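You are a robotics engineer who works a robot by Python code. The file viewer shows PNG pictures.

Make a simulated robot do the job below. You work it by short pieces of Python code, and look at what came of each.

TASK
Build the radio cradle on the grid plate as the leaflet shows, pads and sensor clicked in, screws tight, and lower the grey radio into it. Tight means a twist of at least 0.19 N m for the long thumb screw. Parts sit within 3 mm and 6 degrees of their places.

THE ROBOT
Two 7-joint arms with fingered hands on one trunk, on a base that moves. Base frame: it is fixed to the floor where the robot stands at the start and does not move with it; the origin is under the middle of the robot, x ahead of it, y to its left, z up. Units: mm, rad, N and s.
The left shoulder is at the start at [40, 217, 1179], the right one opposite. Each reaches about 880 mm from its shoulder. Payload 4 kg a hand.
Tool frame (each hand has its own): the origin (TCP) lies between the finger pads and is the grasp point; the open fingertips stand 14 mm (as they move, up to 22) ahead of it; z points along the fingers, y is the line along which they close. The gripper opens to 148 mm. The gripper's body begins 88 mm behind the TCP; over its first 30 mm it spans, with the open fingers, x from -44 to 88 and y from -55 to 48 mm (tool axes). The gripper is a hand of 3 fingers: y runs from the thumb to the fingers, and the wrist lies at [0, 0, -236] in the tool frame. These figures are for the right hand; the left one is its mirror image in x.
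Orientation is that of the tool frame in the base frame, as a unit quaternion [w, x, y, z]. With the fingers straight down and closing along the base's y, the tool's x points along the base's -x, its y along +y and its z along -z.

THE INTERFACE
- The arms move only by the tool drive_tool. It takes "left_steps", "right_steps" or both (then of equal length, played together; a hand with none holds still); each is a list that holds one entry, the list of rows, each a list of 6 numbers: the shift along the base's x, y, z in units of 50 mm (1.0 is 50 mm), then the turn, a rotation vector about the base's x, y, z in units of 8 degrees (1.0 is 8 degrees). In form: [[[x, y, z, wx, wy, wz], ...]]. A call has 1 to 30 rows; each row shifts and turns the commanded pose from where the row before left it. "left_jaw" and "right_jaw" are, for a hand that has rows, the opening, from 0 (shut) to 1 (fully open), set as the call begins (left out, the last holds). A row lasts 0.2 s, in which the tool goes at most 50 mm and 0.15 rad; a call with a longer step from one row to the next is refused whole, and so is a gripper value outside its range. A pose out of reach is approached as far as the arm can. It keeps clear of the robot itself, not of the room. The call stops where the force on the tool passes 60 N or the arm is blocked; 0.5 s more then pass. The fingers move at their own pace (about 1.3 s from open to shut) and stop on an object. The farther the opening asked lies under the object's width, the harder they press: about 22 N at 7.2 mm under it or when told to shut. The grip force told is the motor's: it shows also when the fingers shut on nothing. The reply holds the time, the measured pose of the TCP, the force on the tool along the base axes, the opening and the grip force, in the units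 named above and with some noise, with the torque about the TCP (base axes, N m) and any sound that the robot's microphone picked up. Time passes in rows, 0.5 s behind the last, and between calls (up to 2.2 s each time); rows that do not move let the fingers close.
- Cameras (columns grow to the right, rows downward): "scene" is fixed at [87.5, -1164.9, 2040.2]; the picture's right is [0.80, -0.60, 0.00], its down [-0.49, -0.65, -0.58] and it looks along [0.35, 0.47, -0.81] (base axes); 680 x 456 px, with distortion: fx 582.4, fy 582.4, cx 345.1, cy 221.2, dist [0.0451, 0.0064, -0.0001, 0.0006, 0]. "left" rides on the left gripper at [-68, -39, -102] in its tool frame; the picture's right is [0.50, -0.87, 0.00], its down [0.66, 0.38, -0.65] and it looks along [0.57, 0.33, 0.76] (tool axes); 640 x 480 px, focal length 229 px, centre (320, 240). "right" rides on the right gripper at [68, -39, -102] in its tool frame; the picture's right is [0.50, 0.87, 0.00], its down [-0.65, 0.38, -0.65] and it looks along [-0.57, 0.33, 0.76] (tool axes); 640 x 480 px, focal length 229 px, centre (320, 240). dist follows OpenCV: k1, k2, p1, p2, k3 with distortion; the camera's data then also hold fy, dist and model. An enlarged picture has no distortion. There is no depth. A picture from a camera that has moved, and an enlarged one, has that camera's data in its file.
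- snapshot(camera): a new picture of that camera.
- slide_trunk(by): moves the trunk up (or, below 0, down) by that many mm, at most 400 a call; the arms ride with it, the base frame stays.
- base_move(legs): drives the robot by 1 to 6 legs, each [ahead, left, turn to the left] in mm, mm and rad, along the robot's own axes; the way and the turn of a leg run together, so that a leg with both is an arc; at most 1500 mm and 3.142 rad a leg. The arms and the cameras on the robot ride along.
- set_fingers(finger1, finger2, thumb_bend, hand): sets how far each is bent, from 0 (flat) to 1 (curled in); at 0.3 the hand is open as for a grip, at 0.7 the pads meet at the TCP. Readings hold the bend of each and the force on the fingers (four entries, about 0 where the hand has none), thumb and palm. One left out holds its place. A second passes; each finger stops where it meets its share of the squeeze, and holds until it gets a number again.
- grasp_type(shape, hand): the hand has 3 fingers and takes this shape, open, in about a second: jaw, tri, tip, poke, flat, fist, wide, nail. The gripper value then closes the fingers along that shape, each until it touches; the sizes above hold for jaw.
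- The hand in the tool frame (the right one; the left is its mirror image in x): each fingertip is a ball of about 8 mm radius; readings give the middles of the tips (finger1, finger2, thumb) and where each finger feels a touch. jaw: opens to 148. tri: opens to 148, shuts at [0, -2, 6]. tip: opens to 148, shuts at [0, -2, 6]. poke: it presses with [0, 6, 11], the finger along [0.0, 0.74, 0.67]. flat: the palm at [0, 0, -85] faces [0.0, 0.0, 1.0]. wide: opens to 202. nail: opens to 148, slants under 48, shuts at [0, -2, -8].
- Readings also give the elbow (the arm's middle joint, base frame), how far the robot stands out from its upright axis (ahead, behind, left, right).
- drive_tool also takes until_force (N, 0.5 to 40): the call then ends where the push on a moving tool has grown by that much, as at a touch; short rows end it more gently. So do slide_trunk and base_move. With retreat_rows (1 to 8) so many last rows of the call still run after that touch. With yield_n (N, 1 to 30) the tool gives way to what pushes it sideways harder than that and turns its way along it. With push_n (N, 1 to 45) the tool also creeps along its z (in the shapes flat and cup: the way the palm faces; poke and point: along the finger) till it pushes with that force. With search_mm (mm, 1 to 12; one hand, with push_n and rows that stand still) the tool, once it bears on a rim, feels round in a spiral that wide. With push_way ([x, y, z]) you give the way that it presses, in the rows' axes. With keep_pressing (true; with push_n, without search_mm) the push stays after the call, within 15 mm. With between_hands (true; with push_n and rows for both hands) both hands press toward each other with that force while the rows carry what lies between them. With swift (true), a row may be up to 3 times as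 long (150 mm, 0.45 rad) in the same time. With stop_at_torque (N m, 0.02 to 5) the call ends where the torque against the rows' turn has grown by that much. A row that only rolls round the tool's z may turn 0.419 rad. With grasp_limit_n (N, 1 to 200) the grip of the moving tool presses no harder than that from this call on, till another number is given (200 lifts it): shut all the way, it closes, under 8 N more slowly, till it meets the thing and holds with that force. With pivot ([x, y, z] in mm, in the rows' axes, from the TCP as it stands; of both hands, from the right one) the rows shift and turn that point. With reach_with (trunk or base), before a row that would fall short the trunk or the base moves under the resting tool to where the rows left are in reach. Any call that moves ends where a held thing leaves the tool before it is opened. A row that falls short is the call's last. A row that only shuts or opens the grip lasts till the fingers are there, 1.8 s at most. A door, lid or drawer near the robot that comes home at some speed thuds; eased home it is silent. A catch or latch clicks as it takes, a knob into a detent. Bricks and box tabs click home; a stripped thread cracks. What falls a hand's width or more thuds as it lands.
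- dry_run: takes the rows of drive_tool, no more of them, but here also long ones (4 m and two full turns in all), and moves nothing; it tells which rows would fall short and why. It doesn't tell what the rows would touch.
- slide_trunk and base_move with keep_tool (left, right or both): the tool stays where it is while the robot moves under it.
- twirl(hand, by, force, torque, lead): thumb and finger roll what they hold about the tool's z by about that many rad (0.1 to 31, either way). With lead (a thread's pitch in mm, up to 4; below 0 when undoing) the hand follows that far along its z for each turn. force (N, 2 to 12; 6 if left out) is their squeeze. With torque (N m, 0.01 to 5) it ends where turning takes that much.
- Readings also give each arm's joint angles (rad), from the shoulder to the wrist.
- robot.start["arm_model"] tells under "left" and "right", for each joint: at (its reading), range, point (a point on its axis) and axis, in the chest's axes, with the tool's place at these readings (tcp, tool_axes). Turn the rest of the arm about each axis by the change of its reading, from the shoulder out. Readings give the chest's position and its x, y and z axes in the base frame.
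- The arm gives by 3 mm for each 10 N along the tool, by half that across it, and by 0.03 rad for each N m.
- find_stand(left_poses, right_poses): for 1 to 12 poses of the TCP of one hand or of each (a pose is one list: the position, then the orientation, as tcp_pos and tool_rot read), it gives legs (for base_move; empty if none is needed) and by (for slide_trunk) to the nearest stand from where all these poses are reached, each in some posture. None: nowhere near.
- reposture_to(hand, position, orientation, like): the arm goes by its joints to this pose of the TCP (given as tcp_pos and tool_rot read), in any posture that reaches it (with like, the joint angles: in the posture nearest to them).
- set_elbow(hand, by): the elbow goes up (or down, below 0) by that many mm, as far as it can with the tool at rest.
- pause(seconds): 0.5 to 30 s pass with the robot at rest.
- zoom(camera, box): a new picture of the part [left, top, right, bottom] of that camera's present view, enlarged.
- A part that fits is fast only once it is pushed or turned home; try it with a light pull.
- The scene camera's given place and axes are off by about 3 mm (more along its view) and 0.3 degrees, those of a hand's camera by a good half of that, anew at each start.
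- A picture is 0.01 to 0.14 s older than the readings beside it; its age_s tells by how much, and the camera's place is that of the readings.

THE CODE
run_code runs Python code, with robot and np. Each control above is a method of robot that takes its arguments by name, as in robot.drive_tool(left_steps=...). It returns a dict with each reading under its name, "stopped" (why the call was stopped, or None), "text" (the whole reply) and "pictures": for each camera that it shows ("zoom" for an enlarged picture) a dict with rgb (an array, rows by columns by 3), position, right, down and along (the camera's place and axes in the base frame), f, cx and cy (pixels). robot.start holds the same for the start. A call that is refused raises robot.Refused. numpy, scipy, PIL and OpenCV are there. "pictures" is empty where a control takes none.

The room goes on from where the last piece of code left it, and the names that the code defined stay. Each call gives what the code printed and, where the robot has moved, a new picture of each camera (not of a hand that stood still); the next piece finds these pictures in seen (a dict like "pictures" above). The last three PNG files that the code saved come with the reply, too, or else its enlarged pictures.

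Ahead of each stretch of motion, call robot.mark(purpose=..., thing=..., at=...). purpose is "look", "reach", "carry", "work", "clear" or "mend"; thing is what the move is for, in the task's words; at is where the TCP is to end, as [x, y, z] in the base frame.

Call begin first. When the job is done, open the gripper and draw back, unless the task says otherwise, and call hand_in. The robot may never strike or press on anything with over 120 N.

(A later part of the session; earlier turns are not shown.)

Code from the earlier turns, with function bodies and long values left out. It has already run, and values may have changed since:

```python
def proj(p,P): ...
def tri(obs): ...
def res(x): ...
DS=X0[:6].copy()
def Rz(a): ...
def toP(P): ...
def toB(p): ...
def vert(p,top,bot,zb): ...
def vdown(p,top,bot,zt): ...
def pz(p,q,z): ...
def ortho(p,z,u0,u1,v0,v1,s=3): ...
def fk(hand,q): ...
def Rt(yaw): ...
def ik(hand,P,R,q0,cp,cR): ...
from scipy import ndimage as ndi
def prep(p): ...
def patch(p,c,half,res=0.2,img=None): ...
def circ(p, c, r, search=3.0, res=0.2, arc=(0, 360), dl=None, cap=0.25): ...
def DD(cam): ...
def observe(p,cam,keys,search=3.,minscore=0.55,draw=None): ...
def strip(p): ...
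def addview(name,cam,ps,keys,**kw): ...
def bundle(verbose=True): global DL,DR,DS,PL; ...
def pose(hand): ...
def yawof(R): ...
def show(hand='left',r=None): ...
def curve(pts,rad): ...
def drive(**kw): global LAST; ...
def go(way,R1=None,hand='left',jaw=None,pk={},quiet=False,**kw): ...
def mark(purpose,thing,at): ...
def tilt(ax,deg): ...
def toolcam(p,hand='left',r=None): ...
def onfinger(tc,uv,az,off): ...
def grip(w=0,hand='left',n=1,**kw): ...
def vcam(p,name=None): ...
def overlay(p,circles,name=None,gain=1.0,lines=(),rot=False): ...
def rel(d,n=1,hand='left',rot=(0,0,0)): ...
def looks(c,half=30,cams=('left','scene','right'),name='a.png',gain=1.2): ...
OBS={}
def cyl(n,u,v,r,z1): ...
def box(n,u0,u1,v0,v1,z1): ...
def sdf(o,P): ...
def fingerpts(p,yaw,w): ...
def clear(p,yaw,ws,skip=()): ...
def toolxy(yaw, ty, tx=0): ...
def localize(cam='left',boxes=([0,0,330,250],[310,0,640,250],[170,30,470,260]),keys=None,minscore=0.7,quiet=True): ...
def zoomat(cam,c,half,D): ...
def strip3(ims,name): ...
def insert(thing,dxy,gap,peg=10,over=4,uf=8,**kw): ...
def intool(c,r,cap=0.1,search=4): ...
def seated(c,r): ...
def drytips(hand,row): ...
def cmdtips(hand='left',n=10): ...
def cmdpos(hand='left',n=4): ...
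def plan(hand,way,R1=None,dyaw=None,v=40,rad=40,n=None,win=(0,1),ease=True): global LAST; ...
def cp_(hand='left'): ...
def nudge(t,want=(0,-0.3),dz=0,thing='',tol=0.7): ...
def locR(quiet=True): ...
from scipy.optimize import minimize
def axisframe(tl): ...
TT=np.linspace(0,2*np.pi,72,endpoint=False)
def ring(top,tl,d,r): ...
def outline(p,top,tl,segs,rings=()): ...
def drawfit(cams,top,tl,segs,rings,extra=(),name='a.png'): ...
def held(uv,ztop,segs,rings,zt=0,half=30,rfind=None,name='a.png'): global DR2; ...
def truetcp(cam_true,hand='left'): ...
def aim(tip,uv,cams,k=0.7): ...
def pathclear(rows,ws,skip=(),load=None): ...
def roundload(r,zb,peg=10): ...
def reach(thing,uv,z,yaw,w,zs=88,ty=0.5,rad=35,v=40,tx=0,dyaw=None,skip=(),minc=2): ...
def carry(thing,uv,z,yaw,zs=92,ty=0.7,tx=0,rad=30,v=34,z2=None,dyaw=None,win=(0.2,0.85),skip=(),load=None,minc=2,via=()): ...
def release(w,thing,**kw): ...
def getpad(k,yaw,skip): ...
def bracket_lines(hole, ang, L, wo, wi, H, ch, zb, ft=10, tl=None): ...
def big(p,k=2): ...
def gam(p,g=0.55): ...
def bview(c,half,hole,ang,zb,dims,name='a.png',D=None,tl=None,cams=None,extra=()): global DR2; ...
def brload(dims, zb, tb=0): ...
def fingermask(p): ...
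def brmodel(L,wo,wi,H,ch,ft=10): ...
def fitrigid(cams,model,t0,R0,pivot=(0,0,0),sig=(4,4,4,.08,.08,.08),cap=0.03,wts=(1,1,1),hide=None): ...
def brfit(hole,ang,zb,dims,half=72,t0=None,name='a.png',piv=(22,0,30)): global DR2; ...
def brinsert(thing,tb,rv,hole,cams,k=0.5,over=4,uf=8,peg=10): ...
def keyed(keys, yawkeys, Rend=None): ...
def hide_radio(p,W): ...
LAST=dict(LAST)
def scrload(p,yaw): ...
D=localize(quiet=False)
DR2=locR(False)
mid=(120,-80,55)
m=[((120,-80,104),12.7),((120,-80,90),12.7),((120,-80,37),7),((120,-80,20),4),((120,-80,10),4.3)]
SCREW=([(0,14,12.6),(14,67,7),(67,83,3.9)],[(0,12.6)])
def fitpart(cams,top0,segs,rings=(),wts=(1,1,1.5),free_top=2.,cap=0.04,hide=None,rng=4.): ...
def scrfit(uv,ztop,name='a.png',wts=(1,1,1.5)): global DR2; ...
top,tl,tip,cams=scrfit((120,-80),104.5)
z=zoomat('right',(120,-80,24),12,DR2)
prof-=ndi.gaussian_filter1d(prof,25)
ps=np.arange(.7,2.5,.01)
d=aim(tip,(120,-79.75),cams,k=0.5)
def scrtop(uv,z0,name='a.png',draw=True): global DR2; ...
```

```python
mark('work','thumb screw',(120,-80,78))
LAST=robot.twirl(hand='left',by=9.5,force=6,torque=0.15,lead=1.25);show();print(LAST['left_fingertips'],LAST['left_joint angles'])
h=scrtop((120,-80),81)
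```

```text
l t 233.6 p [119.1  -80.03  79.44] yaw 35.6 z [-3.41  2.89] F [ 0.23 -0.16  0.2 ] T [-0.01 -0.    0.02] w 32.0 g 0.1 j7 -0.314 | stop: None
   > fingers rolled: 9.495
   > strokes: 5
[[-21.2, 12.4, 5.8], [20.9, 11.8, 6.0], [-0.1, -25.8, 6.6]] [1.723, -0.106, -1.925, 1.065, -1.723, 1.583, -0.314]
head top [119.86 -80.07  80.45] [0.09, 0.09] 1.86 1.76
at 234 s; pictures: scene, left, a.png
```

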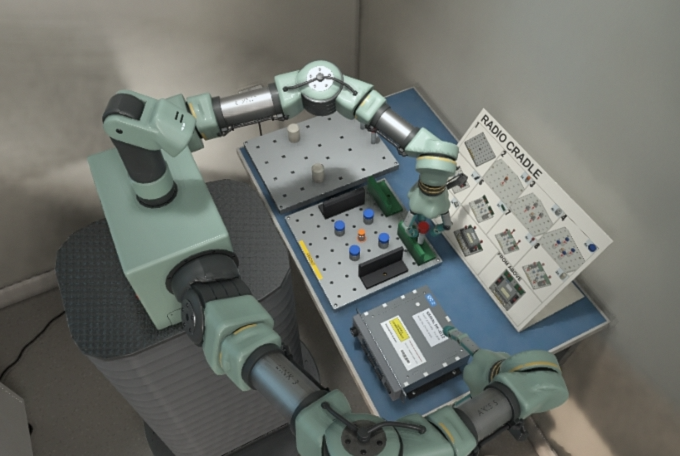

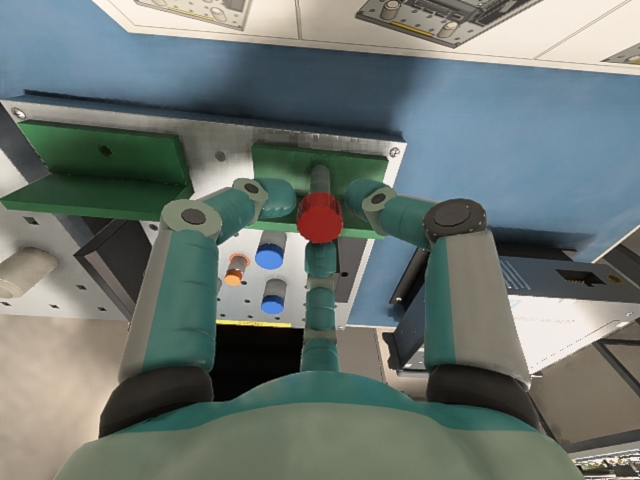

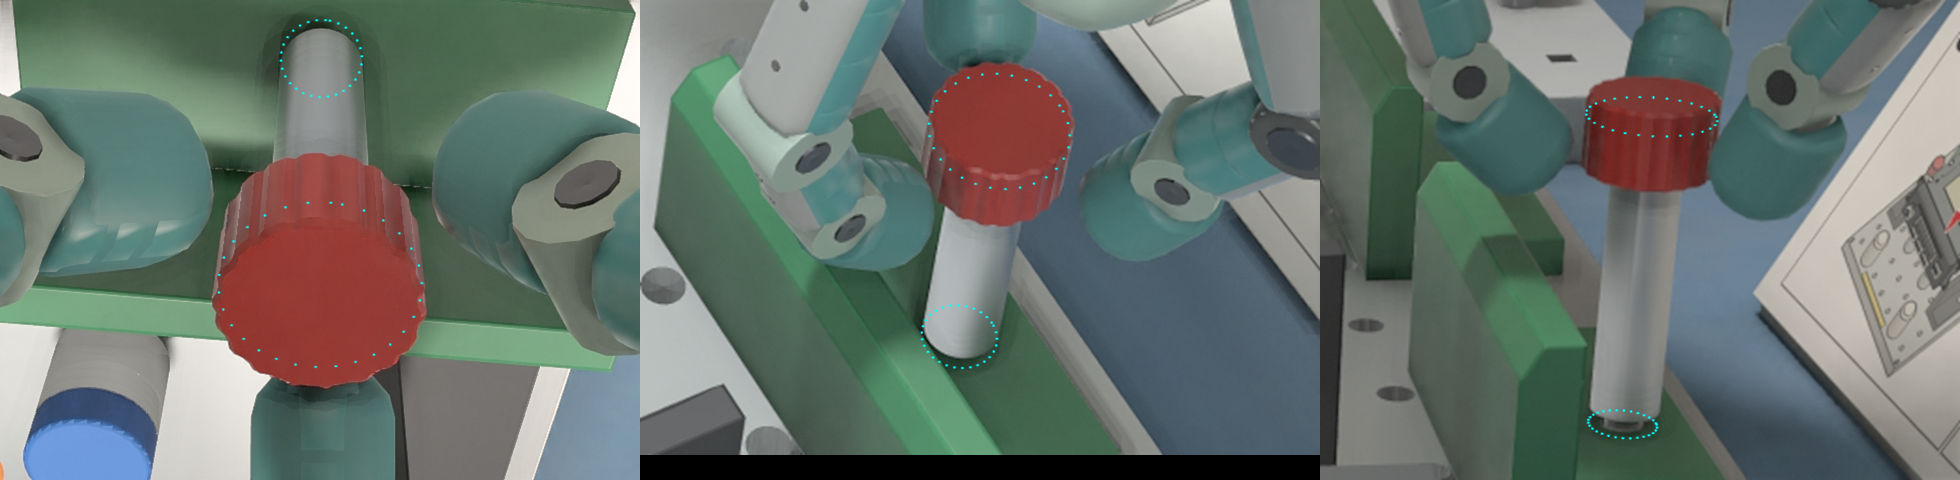

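```python
mark('work','thumb screw',(120,-80,76))
LAST=robot.twirl(hand='left',by=26,force=8,torque=0.28,lead=1.25);show();print(LAST['left_fingertips'],LAST['left_joint angles'])
h=scrtop((120,-80),77)
```

```text
l t 311.4 p [119.8  -79.99  73.34] yaw -79.9 z [-5.25 20.6 ] F [ 0.45 -0.22 -0.3 ] T [ 0.02 -0.02 -0.01] w 31.8 g 0.0 j7 -2.33 | stop: the twist at the wrist rose to the torque asked for
   > fingers rolled: 17.61
   > strokes: 9
   > stopped: the twist at the wrist rose to the torque asked for
[[-20.0, 12.0, 6.0], [20.9, 11.8, 6.0], [-0.7, -22.7, 5.8]] [1.756, -0.141, -2.028, 1.045, -1.606, 1.518, -2.33]
head top [119.85 -80.06  77.34] [0.1, 0.1] 1.86 1.81
at 311 s; pictures: scene, left, a.png
```

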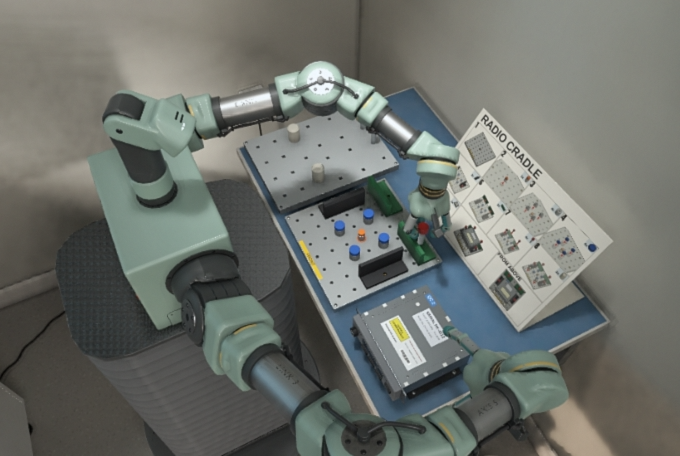

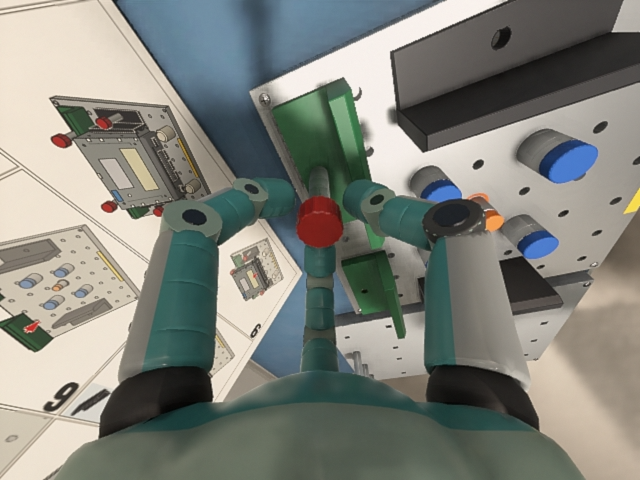

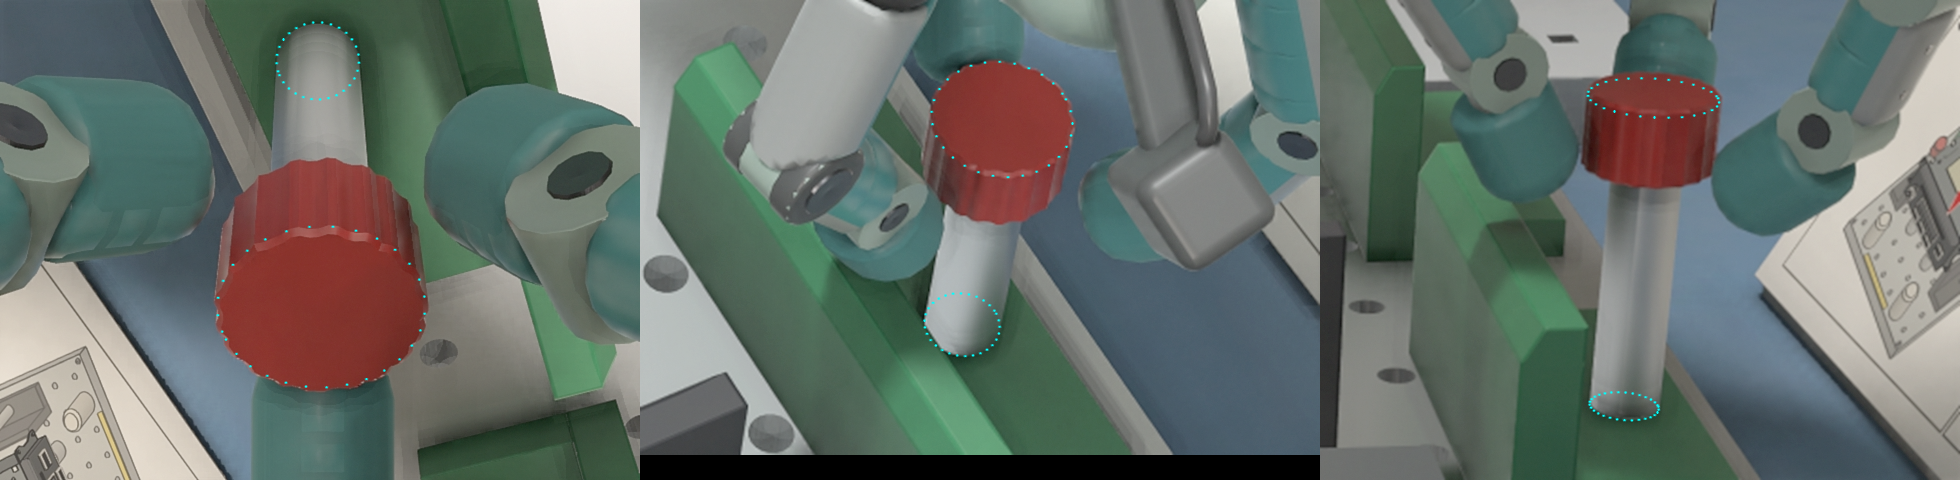

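```python
print(cp_());cyl('T0',120,-80,13,77.5)
def getscrew(k,yaw,z,skip):
    v=206+63*k
    reach('thumb screw',(175,v),z,yaw,38,ty=0.7,tx=0.3,zs=112,skip=['scr%d'%k]+skip,rad=22,v=36)
    cc,t,a=intool((175,v,68.9),12.6)
    assert np.hypot(t[0]-.3,t[1]-.7)<3
    grip(0,grasp_limit_n=12);del OBS['scr%d'%k]
getscrew(1,-10,71.5,['T0'])
def scrload(p,yaw): return np.r_[p+np.c_[7*np.cos(TT[::9]),7*np.sin(TT[::9]),0*TT[::9]-69],[p-[0,0,85]]]
carry('thumb screw',(0,-120),105,40,zs=162,z2=160,ty=0.5,tx=0.,load=scrload,rad=32,v=40)
top,tl,tip,cams=scrfit((0,-120),103.5,wts=(1,1,1))
```

```text
[119.59 -80.74  73.12]
clear (13.3, 'GRw', 0) 15
l t 314.9 p [175.19 269.77  72.34] yaw -9.8 z [1.98 2.02] F [-0.12 -0.43  0.1 ] T [-0.01 -0.01 -0.02] w 38.8 g 0.1 j7 -1.593 | stop: None
   > left joints allow a turn about the tool's z of: [1.396, -4.712]
part [174.42 269.22  68.9 ] 2.13 in tool [ 0.66 -0.67  3.44] tcp [175.19 269.77  72.34]
l t 316.4 p [175.09 269.75  72.04] yaw -9.9 z [3.98 2.03] F [-0.43  0.63  0.3 ] T [0. 0. 0.] w 23.4 g 12.5 j7 -1.593 | stop: None
   > left joints allow a turn about the tool's z of: [1.396, -4.712]
   tips [[-14.3, 7.8, 6.6], [16.7, 9.2, 6.3], [0.2, -18.4, 5.0]] [10.4, 10.5, 0.0, 0.0, 10.4, 0.0]
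clear (8.1, 'load-BRw', 13) 16
l t 320.2 p [  -0.34 -121.02  105.04] yaw 39.9 z [-3.52  2.76] F [ 0.51 -0.51 -0.7 ] T [-0.01 -0.01 -0.03] w 23.7 g 12.5 j7 0.239 | stop: None
   > left joints allow a turn about the tool's z of: [3.142, -2.793]
loc 25 [-0.13  0.04 -0.18 -0.94 -0.13  0.44] 0.1983761988463968
locR 19 [ 0.23 -0.61  0.27  0.4   0.89  1.84] 0.3
left [  -0.26 -121.44  103.5 ] 1.98 scene [  -0.43 -121.81  103.5 ] 1.87
top [  -0.29 -121.49  102.99] tip [  -0.88 -120.88   20.  ] lean [-0.41  0.42] score 500 top-tcp [ 0.09 -0.61 -2.28] cmd-true [ 0.96  0.7  -0.49]
at 320 s; pictures: scene, left, a.png
```

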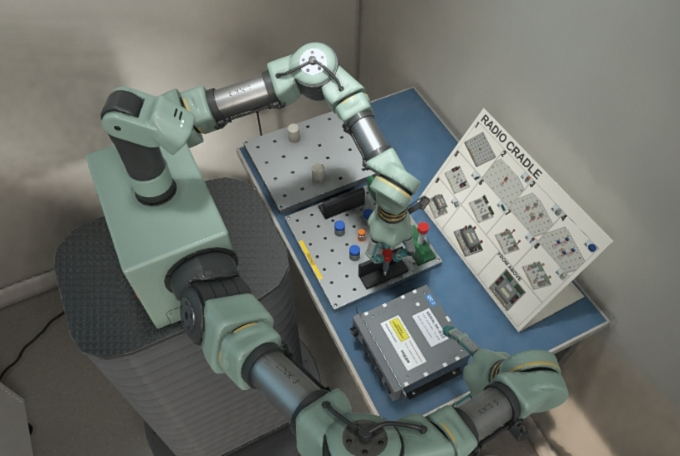

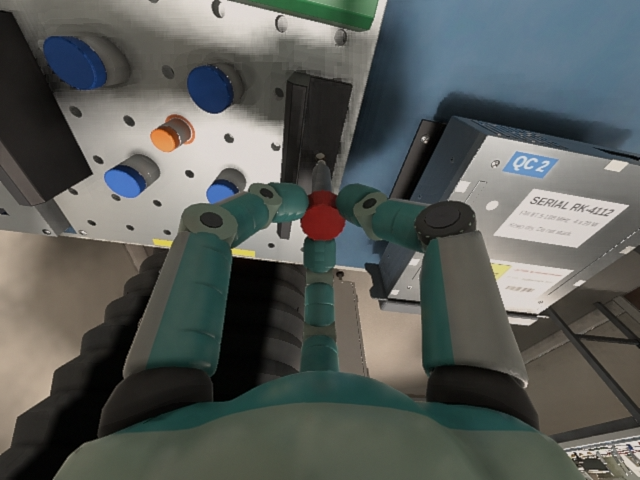

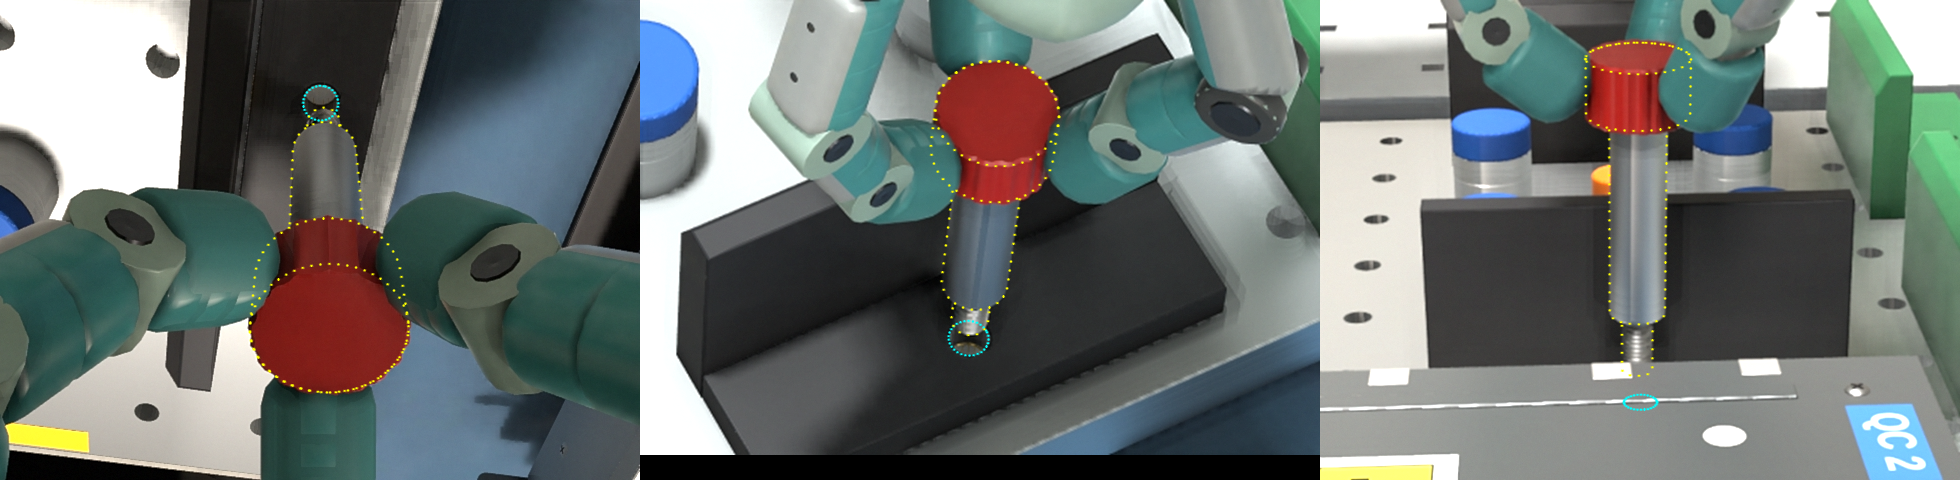

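```python
d=aim(tip,(0,-119.9),cams,k=0.5)
insert('thumb screw',d,tip[2],peg=10,over=5,uf=4)
h=scrtop((0,-120),82.5,draw=False)
assert h is not None and h[2]<83.5
mark('work','thumb screw',(0,-120,80))
LAST=robot.twirl(hand='left',by=20.9,force=8,torque=0.28,lead=1.25);show();print(cp_())
h=scrtop((0,-120),78.5)
```

```text
true tcp [  -0.38 -120.88  105.28] read [  -0.34 -121.02  105.04] cmd-true [ 0.96  0.7  -0.49] shift [0.4  0.63]
l t 322.4 p [   0.46 -118.83   85.74] yaw 39.9 z [-3.52  2.76] F [-0.57  2.44  2.5 ] T [-0.    0.01  0.01] w 23.7 g 12.0 j7 0.258 | stop: stopped in row 7 (left hand): the force on the tool changed by as much as was asked; the commanded pose now lies on the row's line, as far along as the tool got
   > left joints allow a turn about the tool's z of: [3.142, -2.793]
   > stopped in row 7 (left hand): the force on the tool changed by as much as was asked; the commanded pose now lies on the row's line, as far along as the tool got
   seat expected at z 85.0
head top [  -0.18 -120.2    82.34] [0.04, 0.04] 2.04 1.89
l t 384.1 p [   1.27 -120.4    78.14] yaw -119.7 z [-8.38 18.59] F [0.39 0.07 0.1 ] T [ 0.01  0.01 -0.02] w 32.6 g 0.1 j7 -2.529 | stop: None
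   > fingers rolled: 18.5
   > strokes: 7
[   0.19 -120.38   78.25]
head top [  -0.6  -120.37   79.62] [0.01, 0.01] 1.76 1.76
at 384 s; pictures: scene, left, a.png
```

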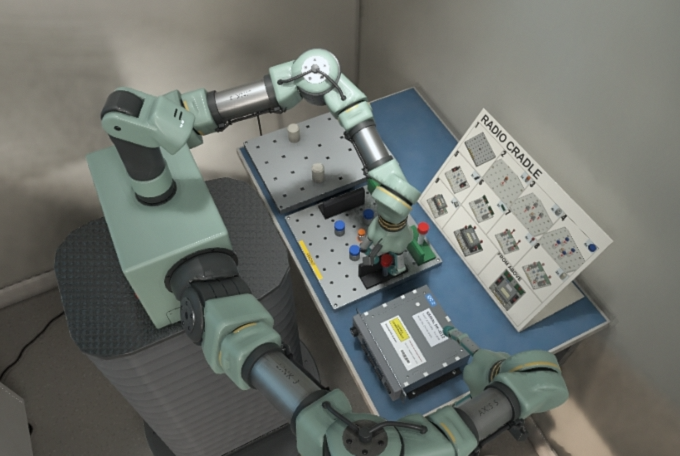

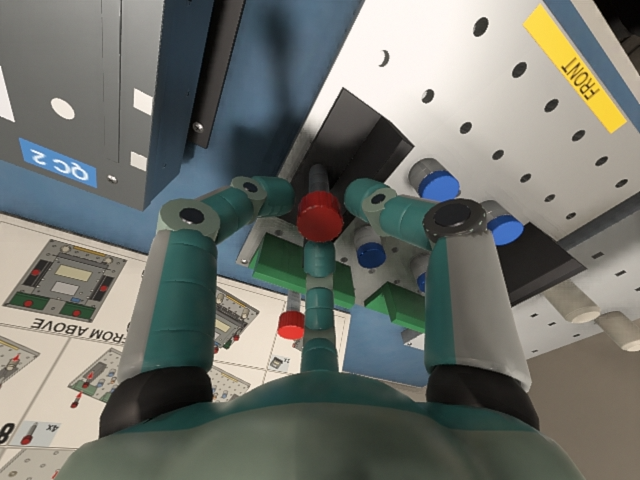

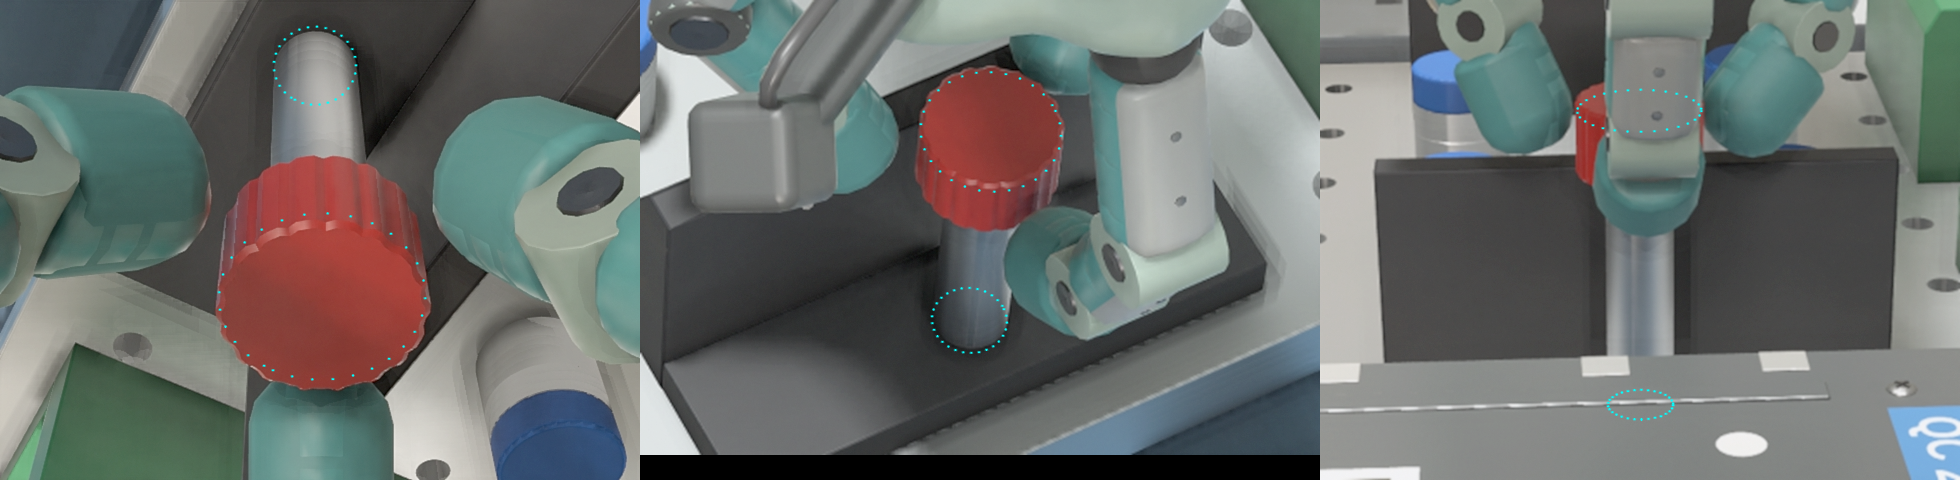

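```python
mark('work','thumb screw',(0,-120,78))
drive(left_steps=[rel((-0.5,0.3,2))])
LAST=robot.twirl(hand='left',by=16,force=8,torque=0.28,lead=1.25);show();print(cp_())
h=scrtop((0,-120),77.3)
z=zoomat('scene',(0,-120,77),25,DS);print(circ(z,np.array([0,-120,77.3]),12.6,cap=.1))
```

```text
l t 446.3 p [  -1.43 -122.24   74.54] yaw -100.2 z [-12.86  26.81] F [-0.16 -0.74  0.6 ] T [-0.02 -0.02  0.  ] w 32.2 g 0.1 j7 -2.194 | stop: the twist at the wrist rose to the torque asked for
   > fingers rolled: 8.936
   > strokes: 7
   > stopped: the twist at the wrist rose to the torque asked for
[  -0.62 -121.68   74.91]
head top [  -0.68 -120.56   78.31] [0.11, 0.11] 1.81 1.28
(array([   0.23, -119.32,   77.3 ]), np.float64(1.3176597906276584))
at 446 s; pictures: scene, left, a.png
```

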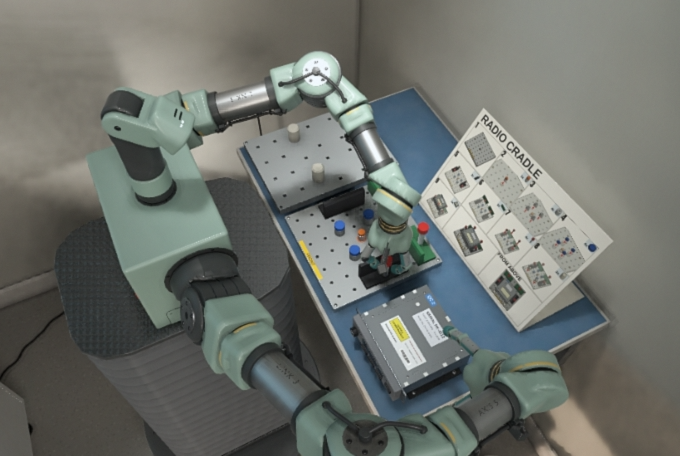

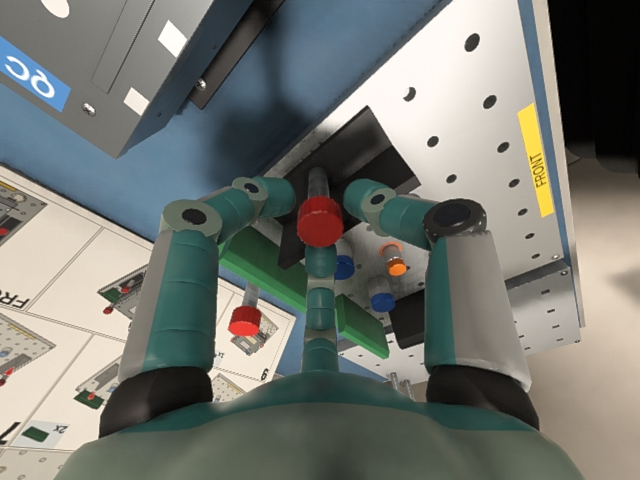

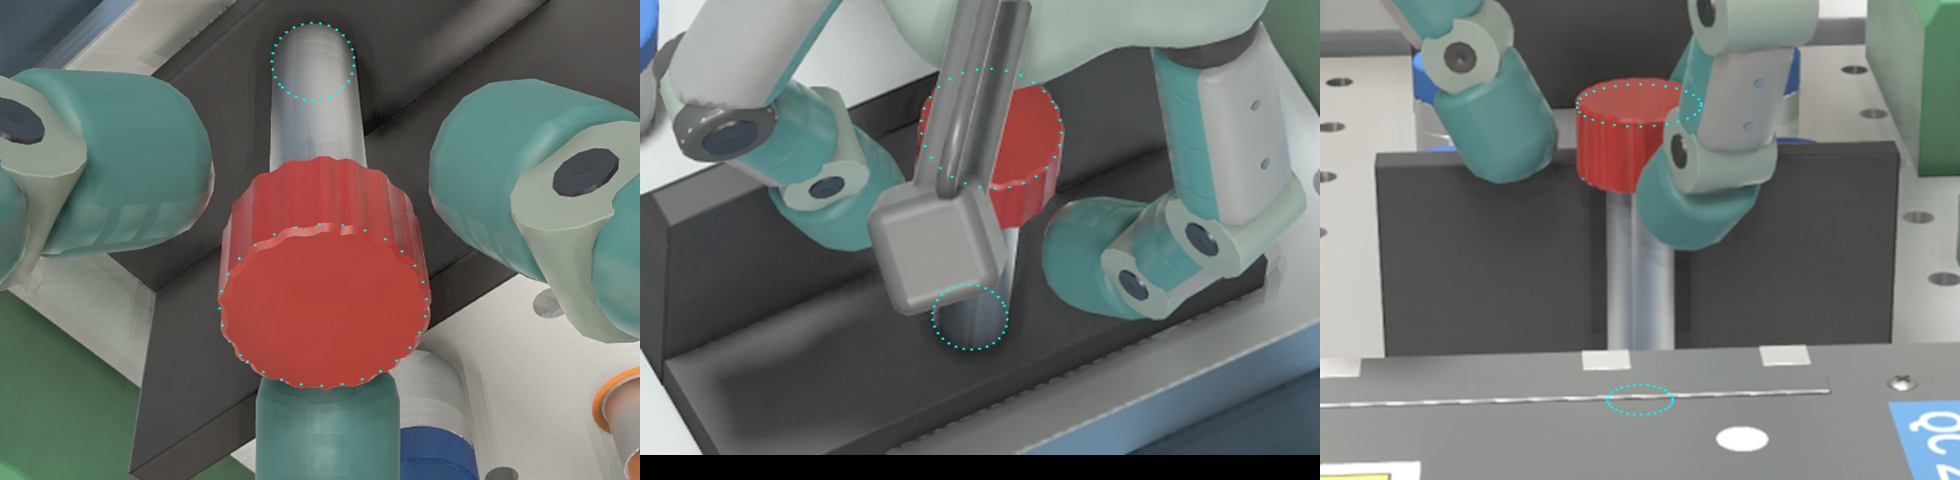

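```python
cyl('T1',0,-120,13,77.5)
getscrew(2,15,70.5,['T1'])
z=zoomat('scene',(0,-120,45),45,DS);print('T1',circ(z,np.array([0,-120,77.3]),12.6,cap=.1));a=overlay(gam(z,.7),[((0,-120,77.2),12.6),((0,-120,10),7)])
z=zoomat('scene',(120,-80,45),45,DS);print('T0',circ(z,np.array([120,-80,77.3]),12.6,cap=.1));b=overlay(gam(z,.7),[((120,-80,77.2),12.6),((120,-80,10),7)])
strip3([a,b],'b.png')
p=cp_();t=np.array([120,80.])-toolxy(160,0.5,0)
rows=keyed([(2,p+[0,0,18]),(4,p+[0,0,45]),(7,(160,290,124)),(18,(t[0]+2,t[1]+6,124)),(22,(*t,104))],[(3,None),(21,160)])
c=pathclear(rows,[24],(),scrload);print(c);assert c[0]>2
mark('carry','thumb screw',(*t,104));drive(left_steps=[rows]);show()
top,tl,tip,cams=scrfit((120,80),103,wts=(1,1,1))
```

```text
clear (6.2, 'BRw', 0) 24
l t 451.9 p [176.7  331.24  70.94] yaw 15.4 z [-0.91  3.9 ] F [-0.28 -0.15  0.  ] T [-0.02 -0.02  0.  ] w 37.1 g 0.0 j7 -1.314 | stop: None
   > left joints allow a turn about the tool's z of: [1.571, -4.363]
part [174.72 332.73  68.9 ] 1.99 in tool [1.51 1.96 2.05] tcp [176.7  331.24  70.94]
l t 453.4 p [176.64 331.02  70.74] yaw 15.0 z [-0.89  3.9 ] F [-0.84  0.65 -0.2 ] T [-0.03 -0.03 -0.01] w 22.6 g 11.4 j7 -1.314 | stop: None
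   > left joints allow a turn about the tool's z of: [1.571, -4.363]
   tips [[-15.1, 8.9, 5.6], [17.2, 9.4, 6.2], [0.8, -16.8, 5.0]] [10.6, 10.9, 0.0, 0.0, 10.4, 0.1]
T1 (array([   0.03, -120.14,   77.3 ]), np.float64(1.8695334752400716))
T0 (array([119.79, -80.14,  77.3 ]), np.float64(1.8815628310044608))
(9.0, 'load-GLf', 21)
l t 458.3 p [118.54  80.41 103.54] yaw 159.9 z [-3.66  4.31] F [-0.43  0.63 -1.3 ] T [0. 0. 0.] w 22.6 g 12.0 j7 1.834 | stop: None
   > left joints allow a turn about the tool's z of: [4.712, -1.222]
loc 21 [ 1.12  0.9   0.19  0.05 -0.9  -0.49] 0.2998468388263926
locR 19 [ 0.09 -0.83  0.31  0.06  0.98  1.71] 0.29
left [120.78  79.2  103.  ] 1.99 scene [120.33  79.38 103.  ] 1.92
top [120.38  79.53 102.93] tip [120.44  80.48  19.94] lean [0.04 0.66] score 484 top-tcp [ 0.55 -0.91 -1.04] cmd-true [0.11 0.08 0.02]
at 458 s; pictures: scene, left, b.png, a.png
```

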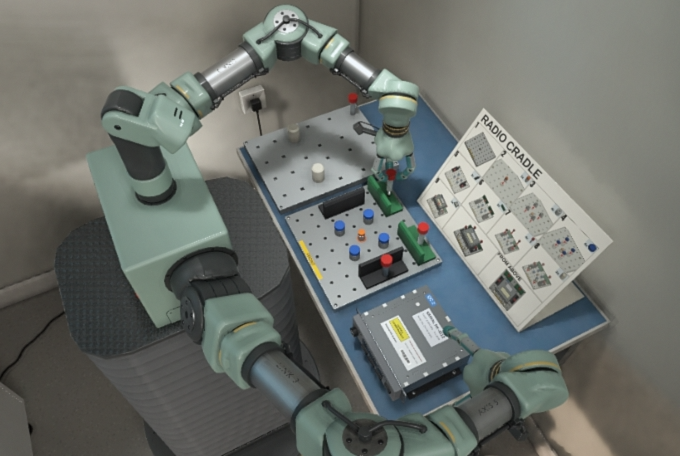

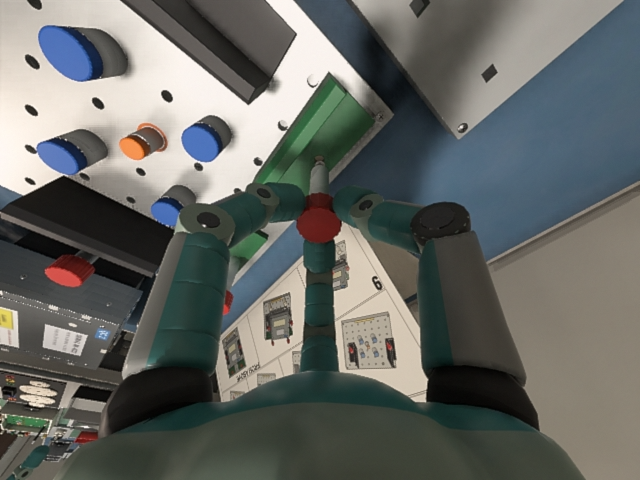

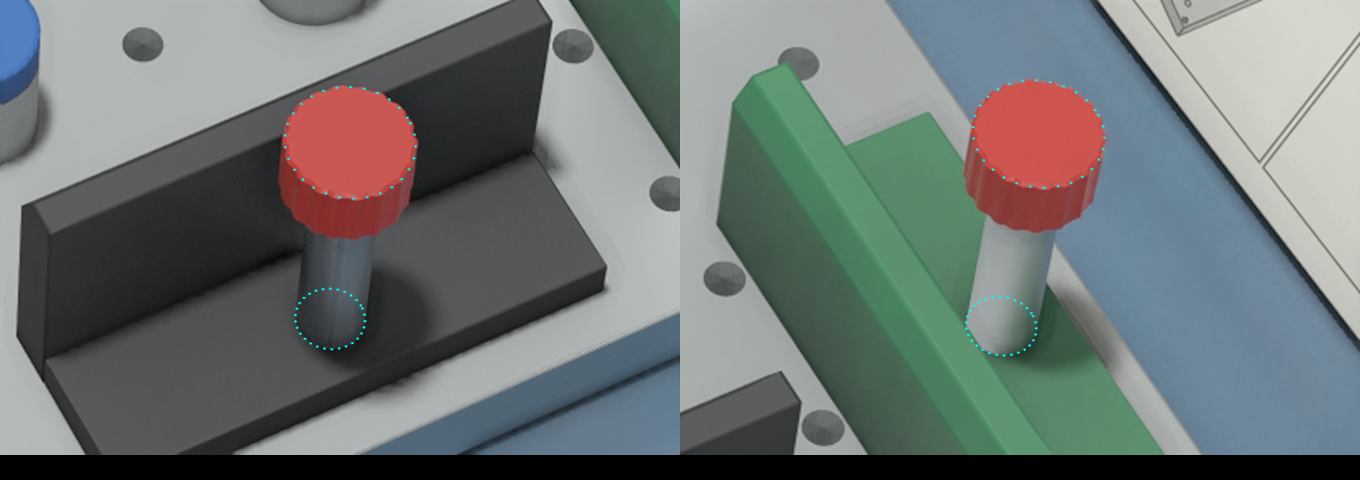

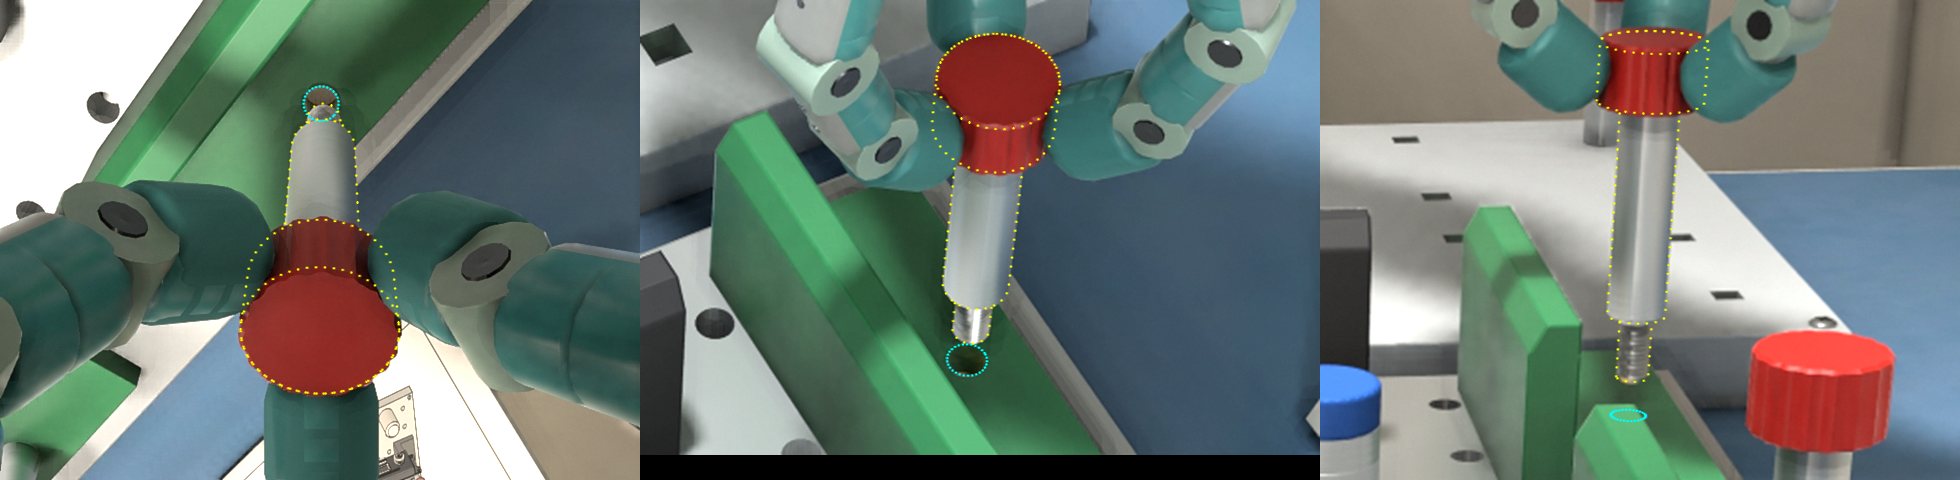

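```python
d=aim(tip,(119.9,80.25),cams,k=0.5)
insert('thumb screw',d,tip[2],peg=10,over=5,uf=4)
h=scrtop((120,80),82.5,draw=False)
assert h is not None and h[2]<83.5
mark('work','thumb screw',(120,80,77))
LAST=robot.twirl(hand='left',by=31,force=8,torque=0.28,lead=1.25);show();print(cp_())
h=scrtop((120,80),77.5)
```

```text
true tcp [119.83  80.44 103.98] read [118.54  80.41 103.54] cmd-true [0.11 0.08 0.02] shift [-0.59 -0.26]
l t 460.5 p [119.55  81.01  83.14] yaw 159.9 z [-3.83  2.32] F [-1.72  1.    1.  ] T [ 0.   -0.01  0.01] w 22.4 g 12.2 j7 1.85 | stop: stopped in row 7 (left hand): the force on the tool changed by as much as was asked; the commanded pose now lies on the row's line, as far along as the tool got
   > left joints allow a turn about the tool's z of: [4.712, -1.222]
   > stopped in row 7 (left hand): the force on the tool changed by as much as was asked; the commanded pose now lies on the row's line, as far along as the tool got
   seat expected at z 83.6
head top [120.15  79.65  82.18] [0.14, 0.14] 2.04 1.96
l t 522.9 p [119.58  80.3   78.94] yaw -89.9 z [ 0.2 12.8] F [ 0.35 -0.24  0.8 ] T [0.01 0.05 0.03] w 32.3 g 0.0 j7 -2.487 | stop: None
   > fingers rolled: 20.071
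   > strokes: 7
[120.    79.76  77.54]
head top [121.74  83.33  73.64] [0.26, 0.26] 1.66 1.2
at 523 s; pictures: scene, left, a.png
```

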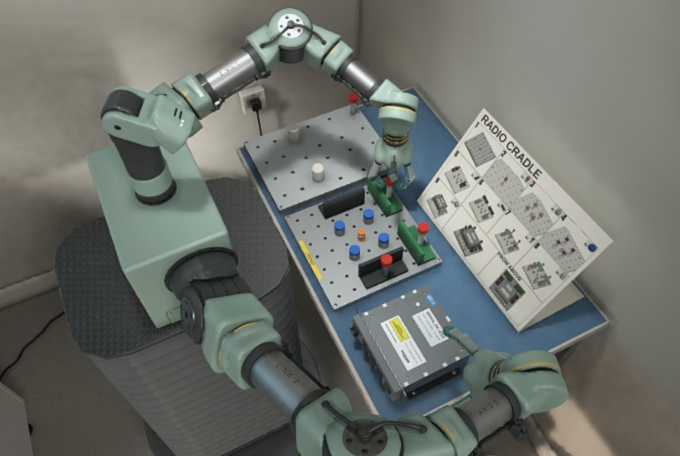

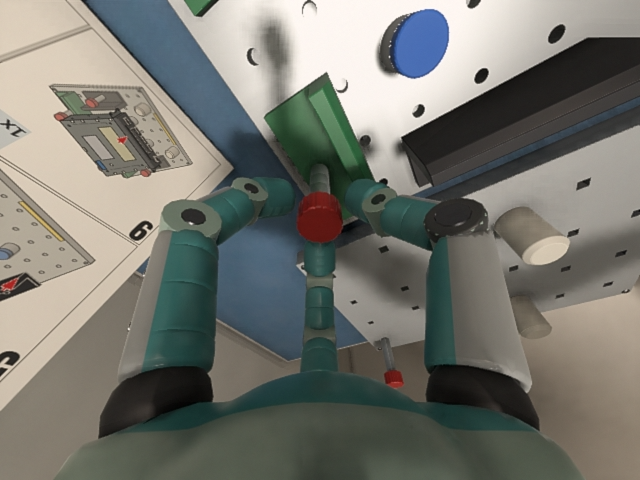

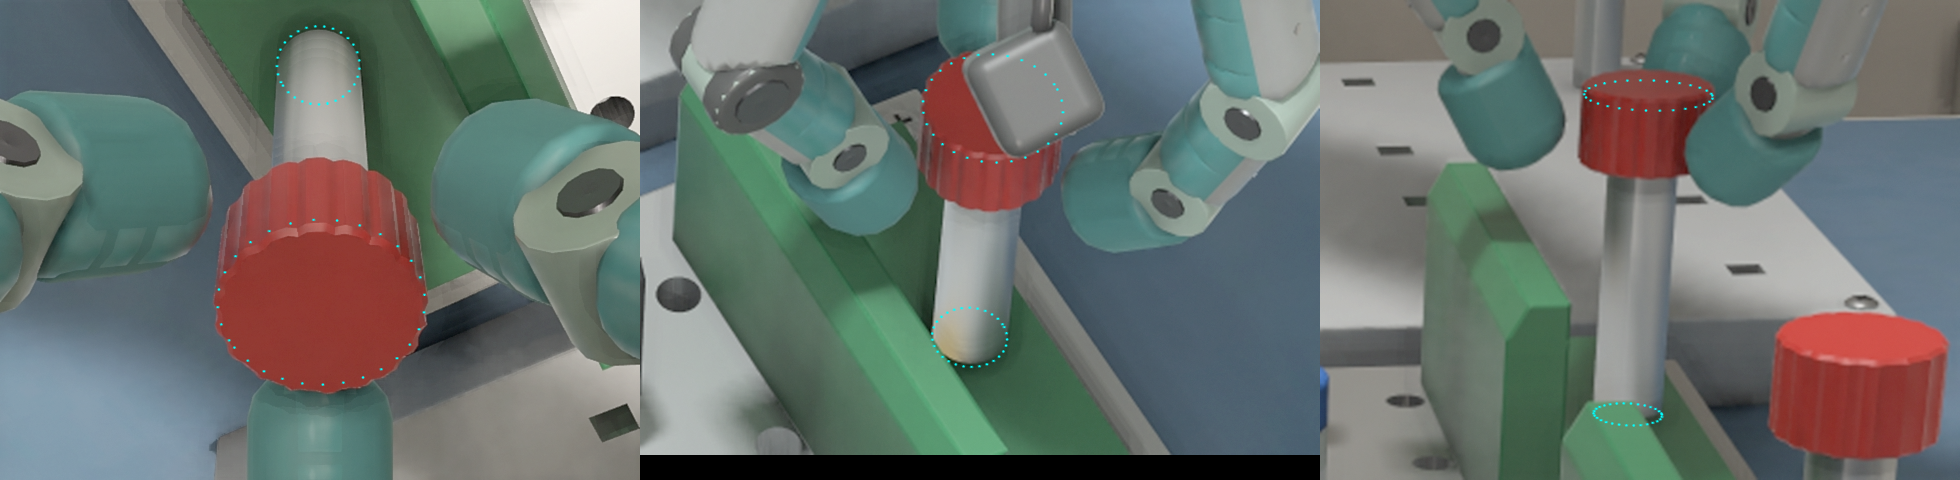

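```python
def roll(a,n):
    z=pose('left')[1][:,2];return [np.r_[0,0,0,z*a/n/np.radians(8)].tolist() for _ in range(n)]
mark('work','thumb screw',(120,80,76))
drive(left_steps=[roll(-3.0,8)]);show()
LAST=robot.twirl(hand='left',by=14,force=8,torque=0.28,lead=1.25);show();print(cp_())
h=scrtop((120,80),77.3)
```

```text
l t 525.1 p [119.58  80.3   78.74] yaw 81.7 z [-6.02 16.84] F [0.2  0.04 0.6 ] T [-0.   -0.04 -0.01] w 32.3 g 0.1 j7 0.478 | stop: None
   > left joints allow a turn about the tool's z of: [3.491, -2.618]
l t 579.3 p [122.86  80.72  73.24] yaw -1.3 z [-5.98 23.59] F [0.  0.  0.1] T [-0.02 -0.02  0.02] w 33.9 g 0.1 j7 -0.965 | stop: the twist at the wrist rose to the torque asked for
   > fingers rolled: 7.487
   > strokes: 7
   > stopped: the twist at the wrist rose to the torque asked for
[122.97  80.41  73.46]
head top [119.73  79.75  77.29] [0.05, 0.05] 1.84 1.7
at 579 s; pictures: scene, left, a.png
```

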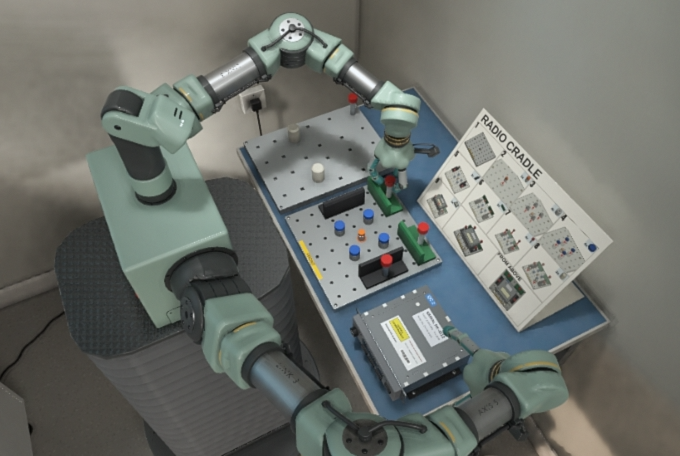

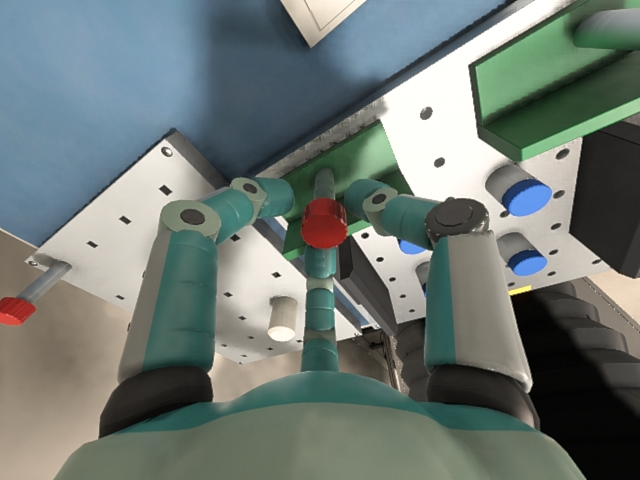

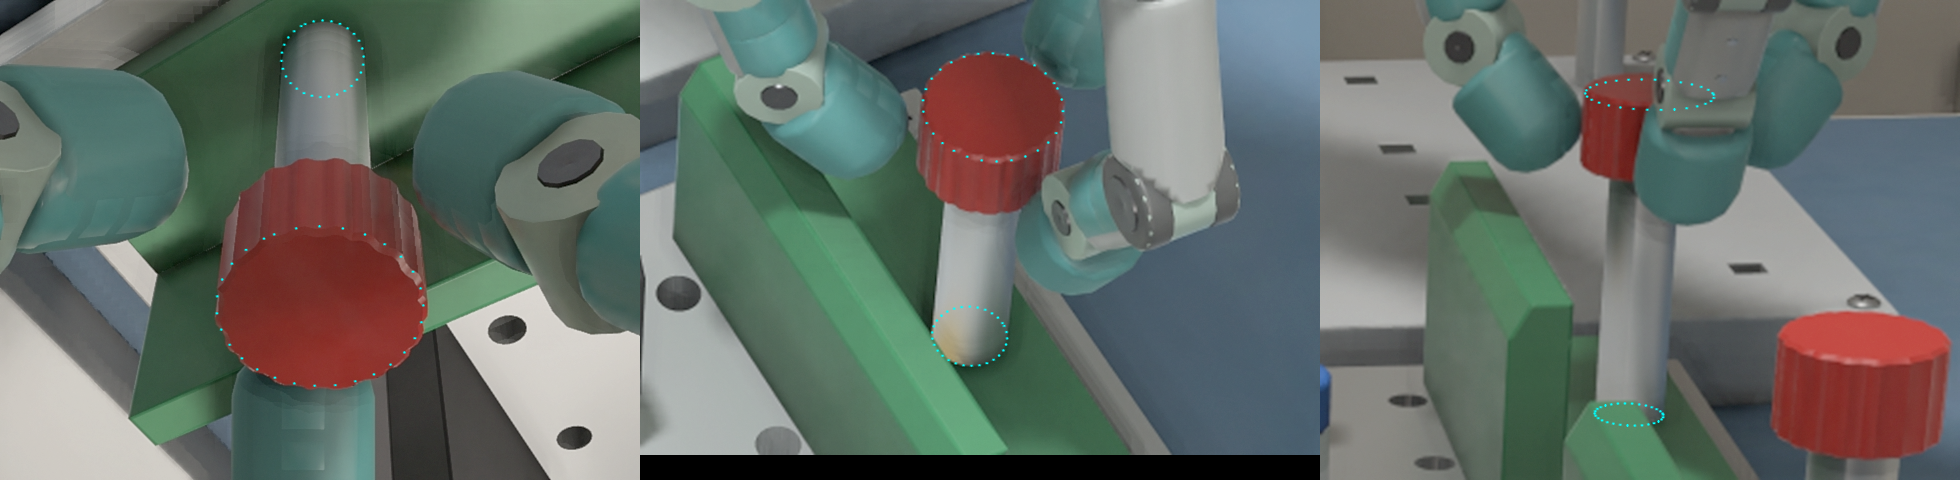

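```python
cyl('T2',120,80,13,77.5)
getscrew(3,40,71.5,['T2'])
p=cp_();t=np.array([0,120.])-toolxy(140,0.5,0)
rows=keyed([(2,p+[0,0,18]),(4,p+[-2,-3,48]),(7,(140,335,128)),(15,(t[0]+8,t[1]+22,128)),(19,(*t,105))],[(3,None),(17,140)])
c=pathclear(rows,[24],(),scrload);print(c);assert c[0]>2
mark('carry','thumb screw',(*t,105));drive(left_steps=[rows]);show()
top,tl,tip,cams=scrfit((0,120),103,wts=(1,1,.7))
```

```text
clear (14.2, 'GLw', 0) 13
l t 582.8 p [175.23 396.11  74.64] yaw 40.1 z [1.81 0.86] F [0.06 0.22 0.5 ] T [-0.01  0.03  0.03] w 38.8 g 0.0 j7 -1.068 | stop: None
   > left joints allow a turn about the tool's z of: [1.92, -4.014]
part [174.66 394.91  68.9 ] 2.12 in tool [ 1.21 -0.55  5.74] tcp [175.23 396.11  74.64]
l t 584.2 p [175.45 394.93  71.44] yaw 40.1 z [1.81 0.86] F [-0.14 -0.84  0.9 ] T [-0.02 -0.   -0.04] w 23.9 g 12.1 j7 -1.065 | stop: None
   > left joints allow a turn about the tool's z of: [1.92, -4.014]
   tips [[-15.2, 8.7, 5.0], [14.7, 9.2, 5.0], [-0.3, -19.2, 4.9]] [10.6, 10.5, 0.1, 0.1, 10.5, 0.0]
(10.0, 'load-BLf', 18)
l t 588.4 p [  0.01 120.12 105.74] yaw 139.8 z [0. 0.] F [0.2  0.04 0.2 ] T [-0.02  0.01 -0.02] w 23.8 g 11.7 j7 1.815 | stop: None
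   > left joints allow a turn about the tool's z of: [4.887, -1.745]
loc 22 [ 1.02  0.35 -1.11 -0.04  1.9  -1.6 ] 0.2696295542508884
locR 19 [ 0.1  -0.88  0.31  0.04  0.99  1.78] 0.29
left [  1.41 119.46 103.  ] 2.04 scene [  1.35 121.29 103.  ] 1.85
top [  0.84 120.67 103.58] tip [  0.83 120.31  20.59] lean [-0.01 -0.25] score 364 top-tcp [-0.19 -0.3  -3.23] cmd-true [-0.72 -0.52 -1.77]
at 588 s; pictures: scene, left, a.png
```

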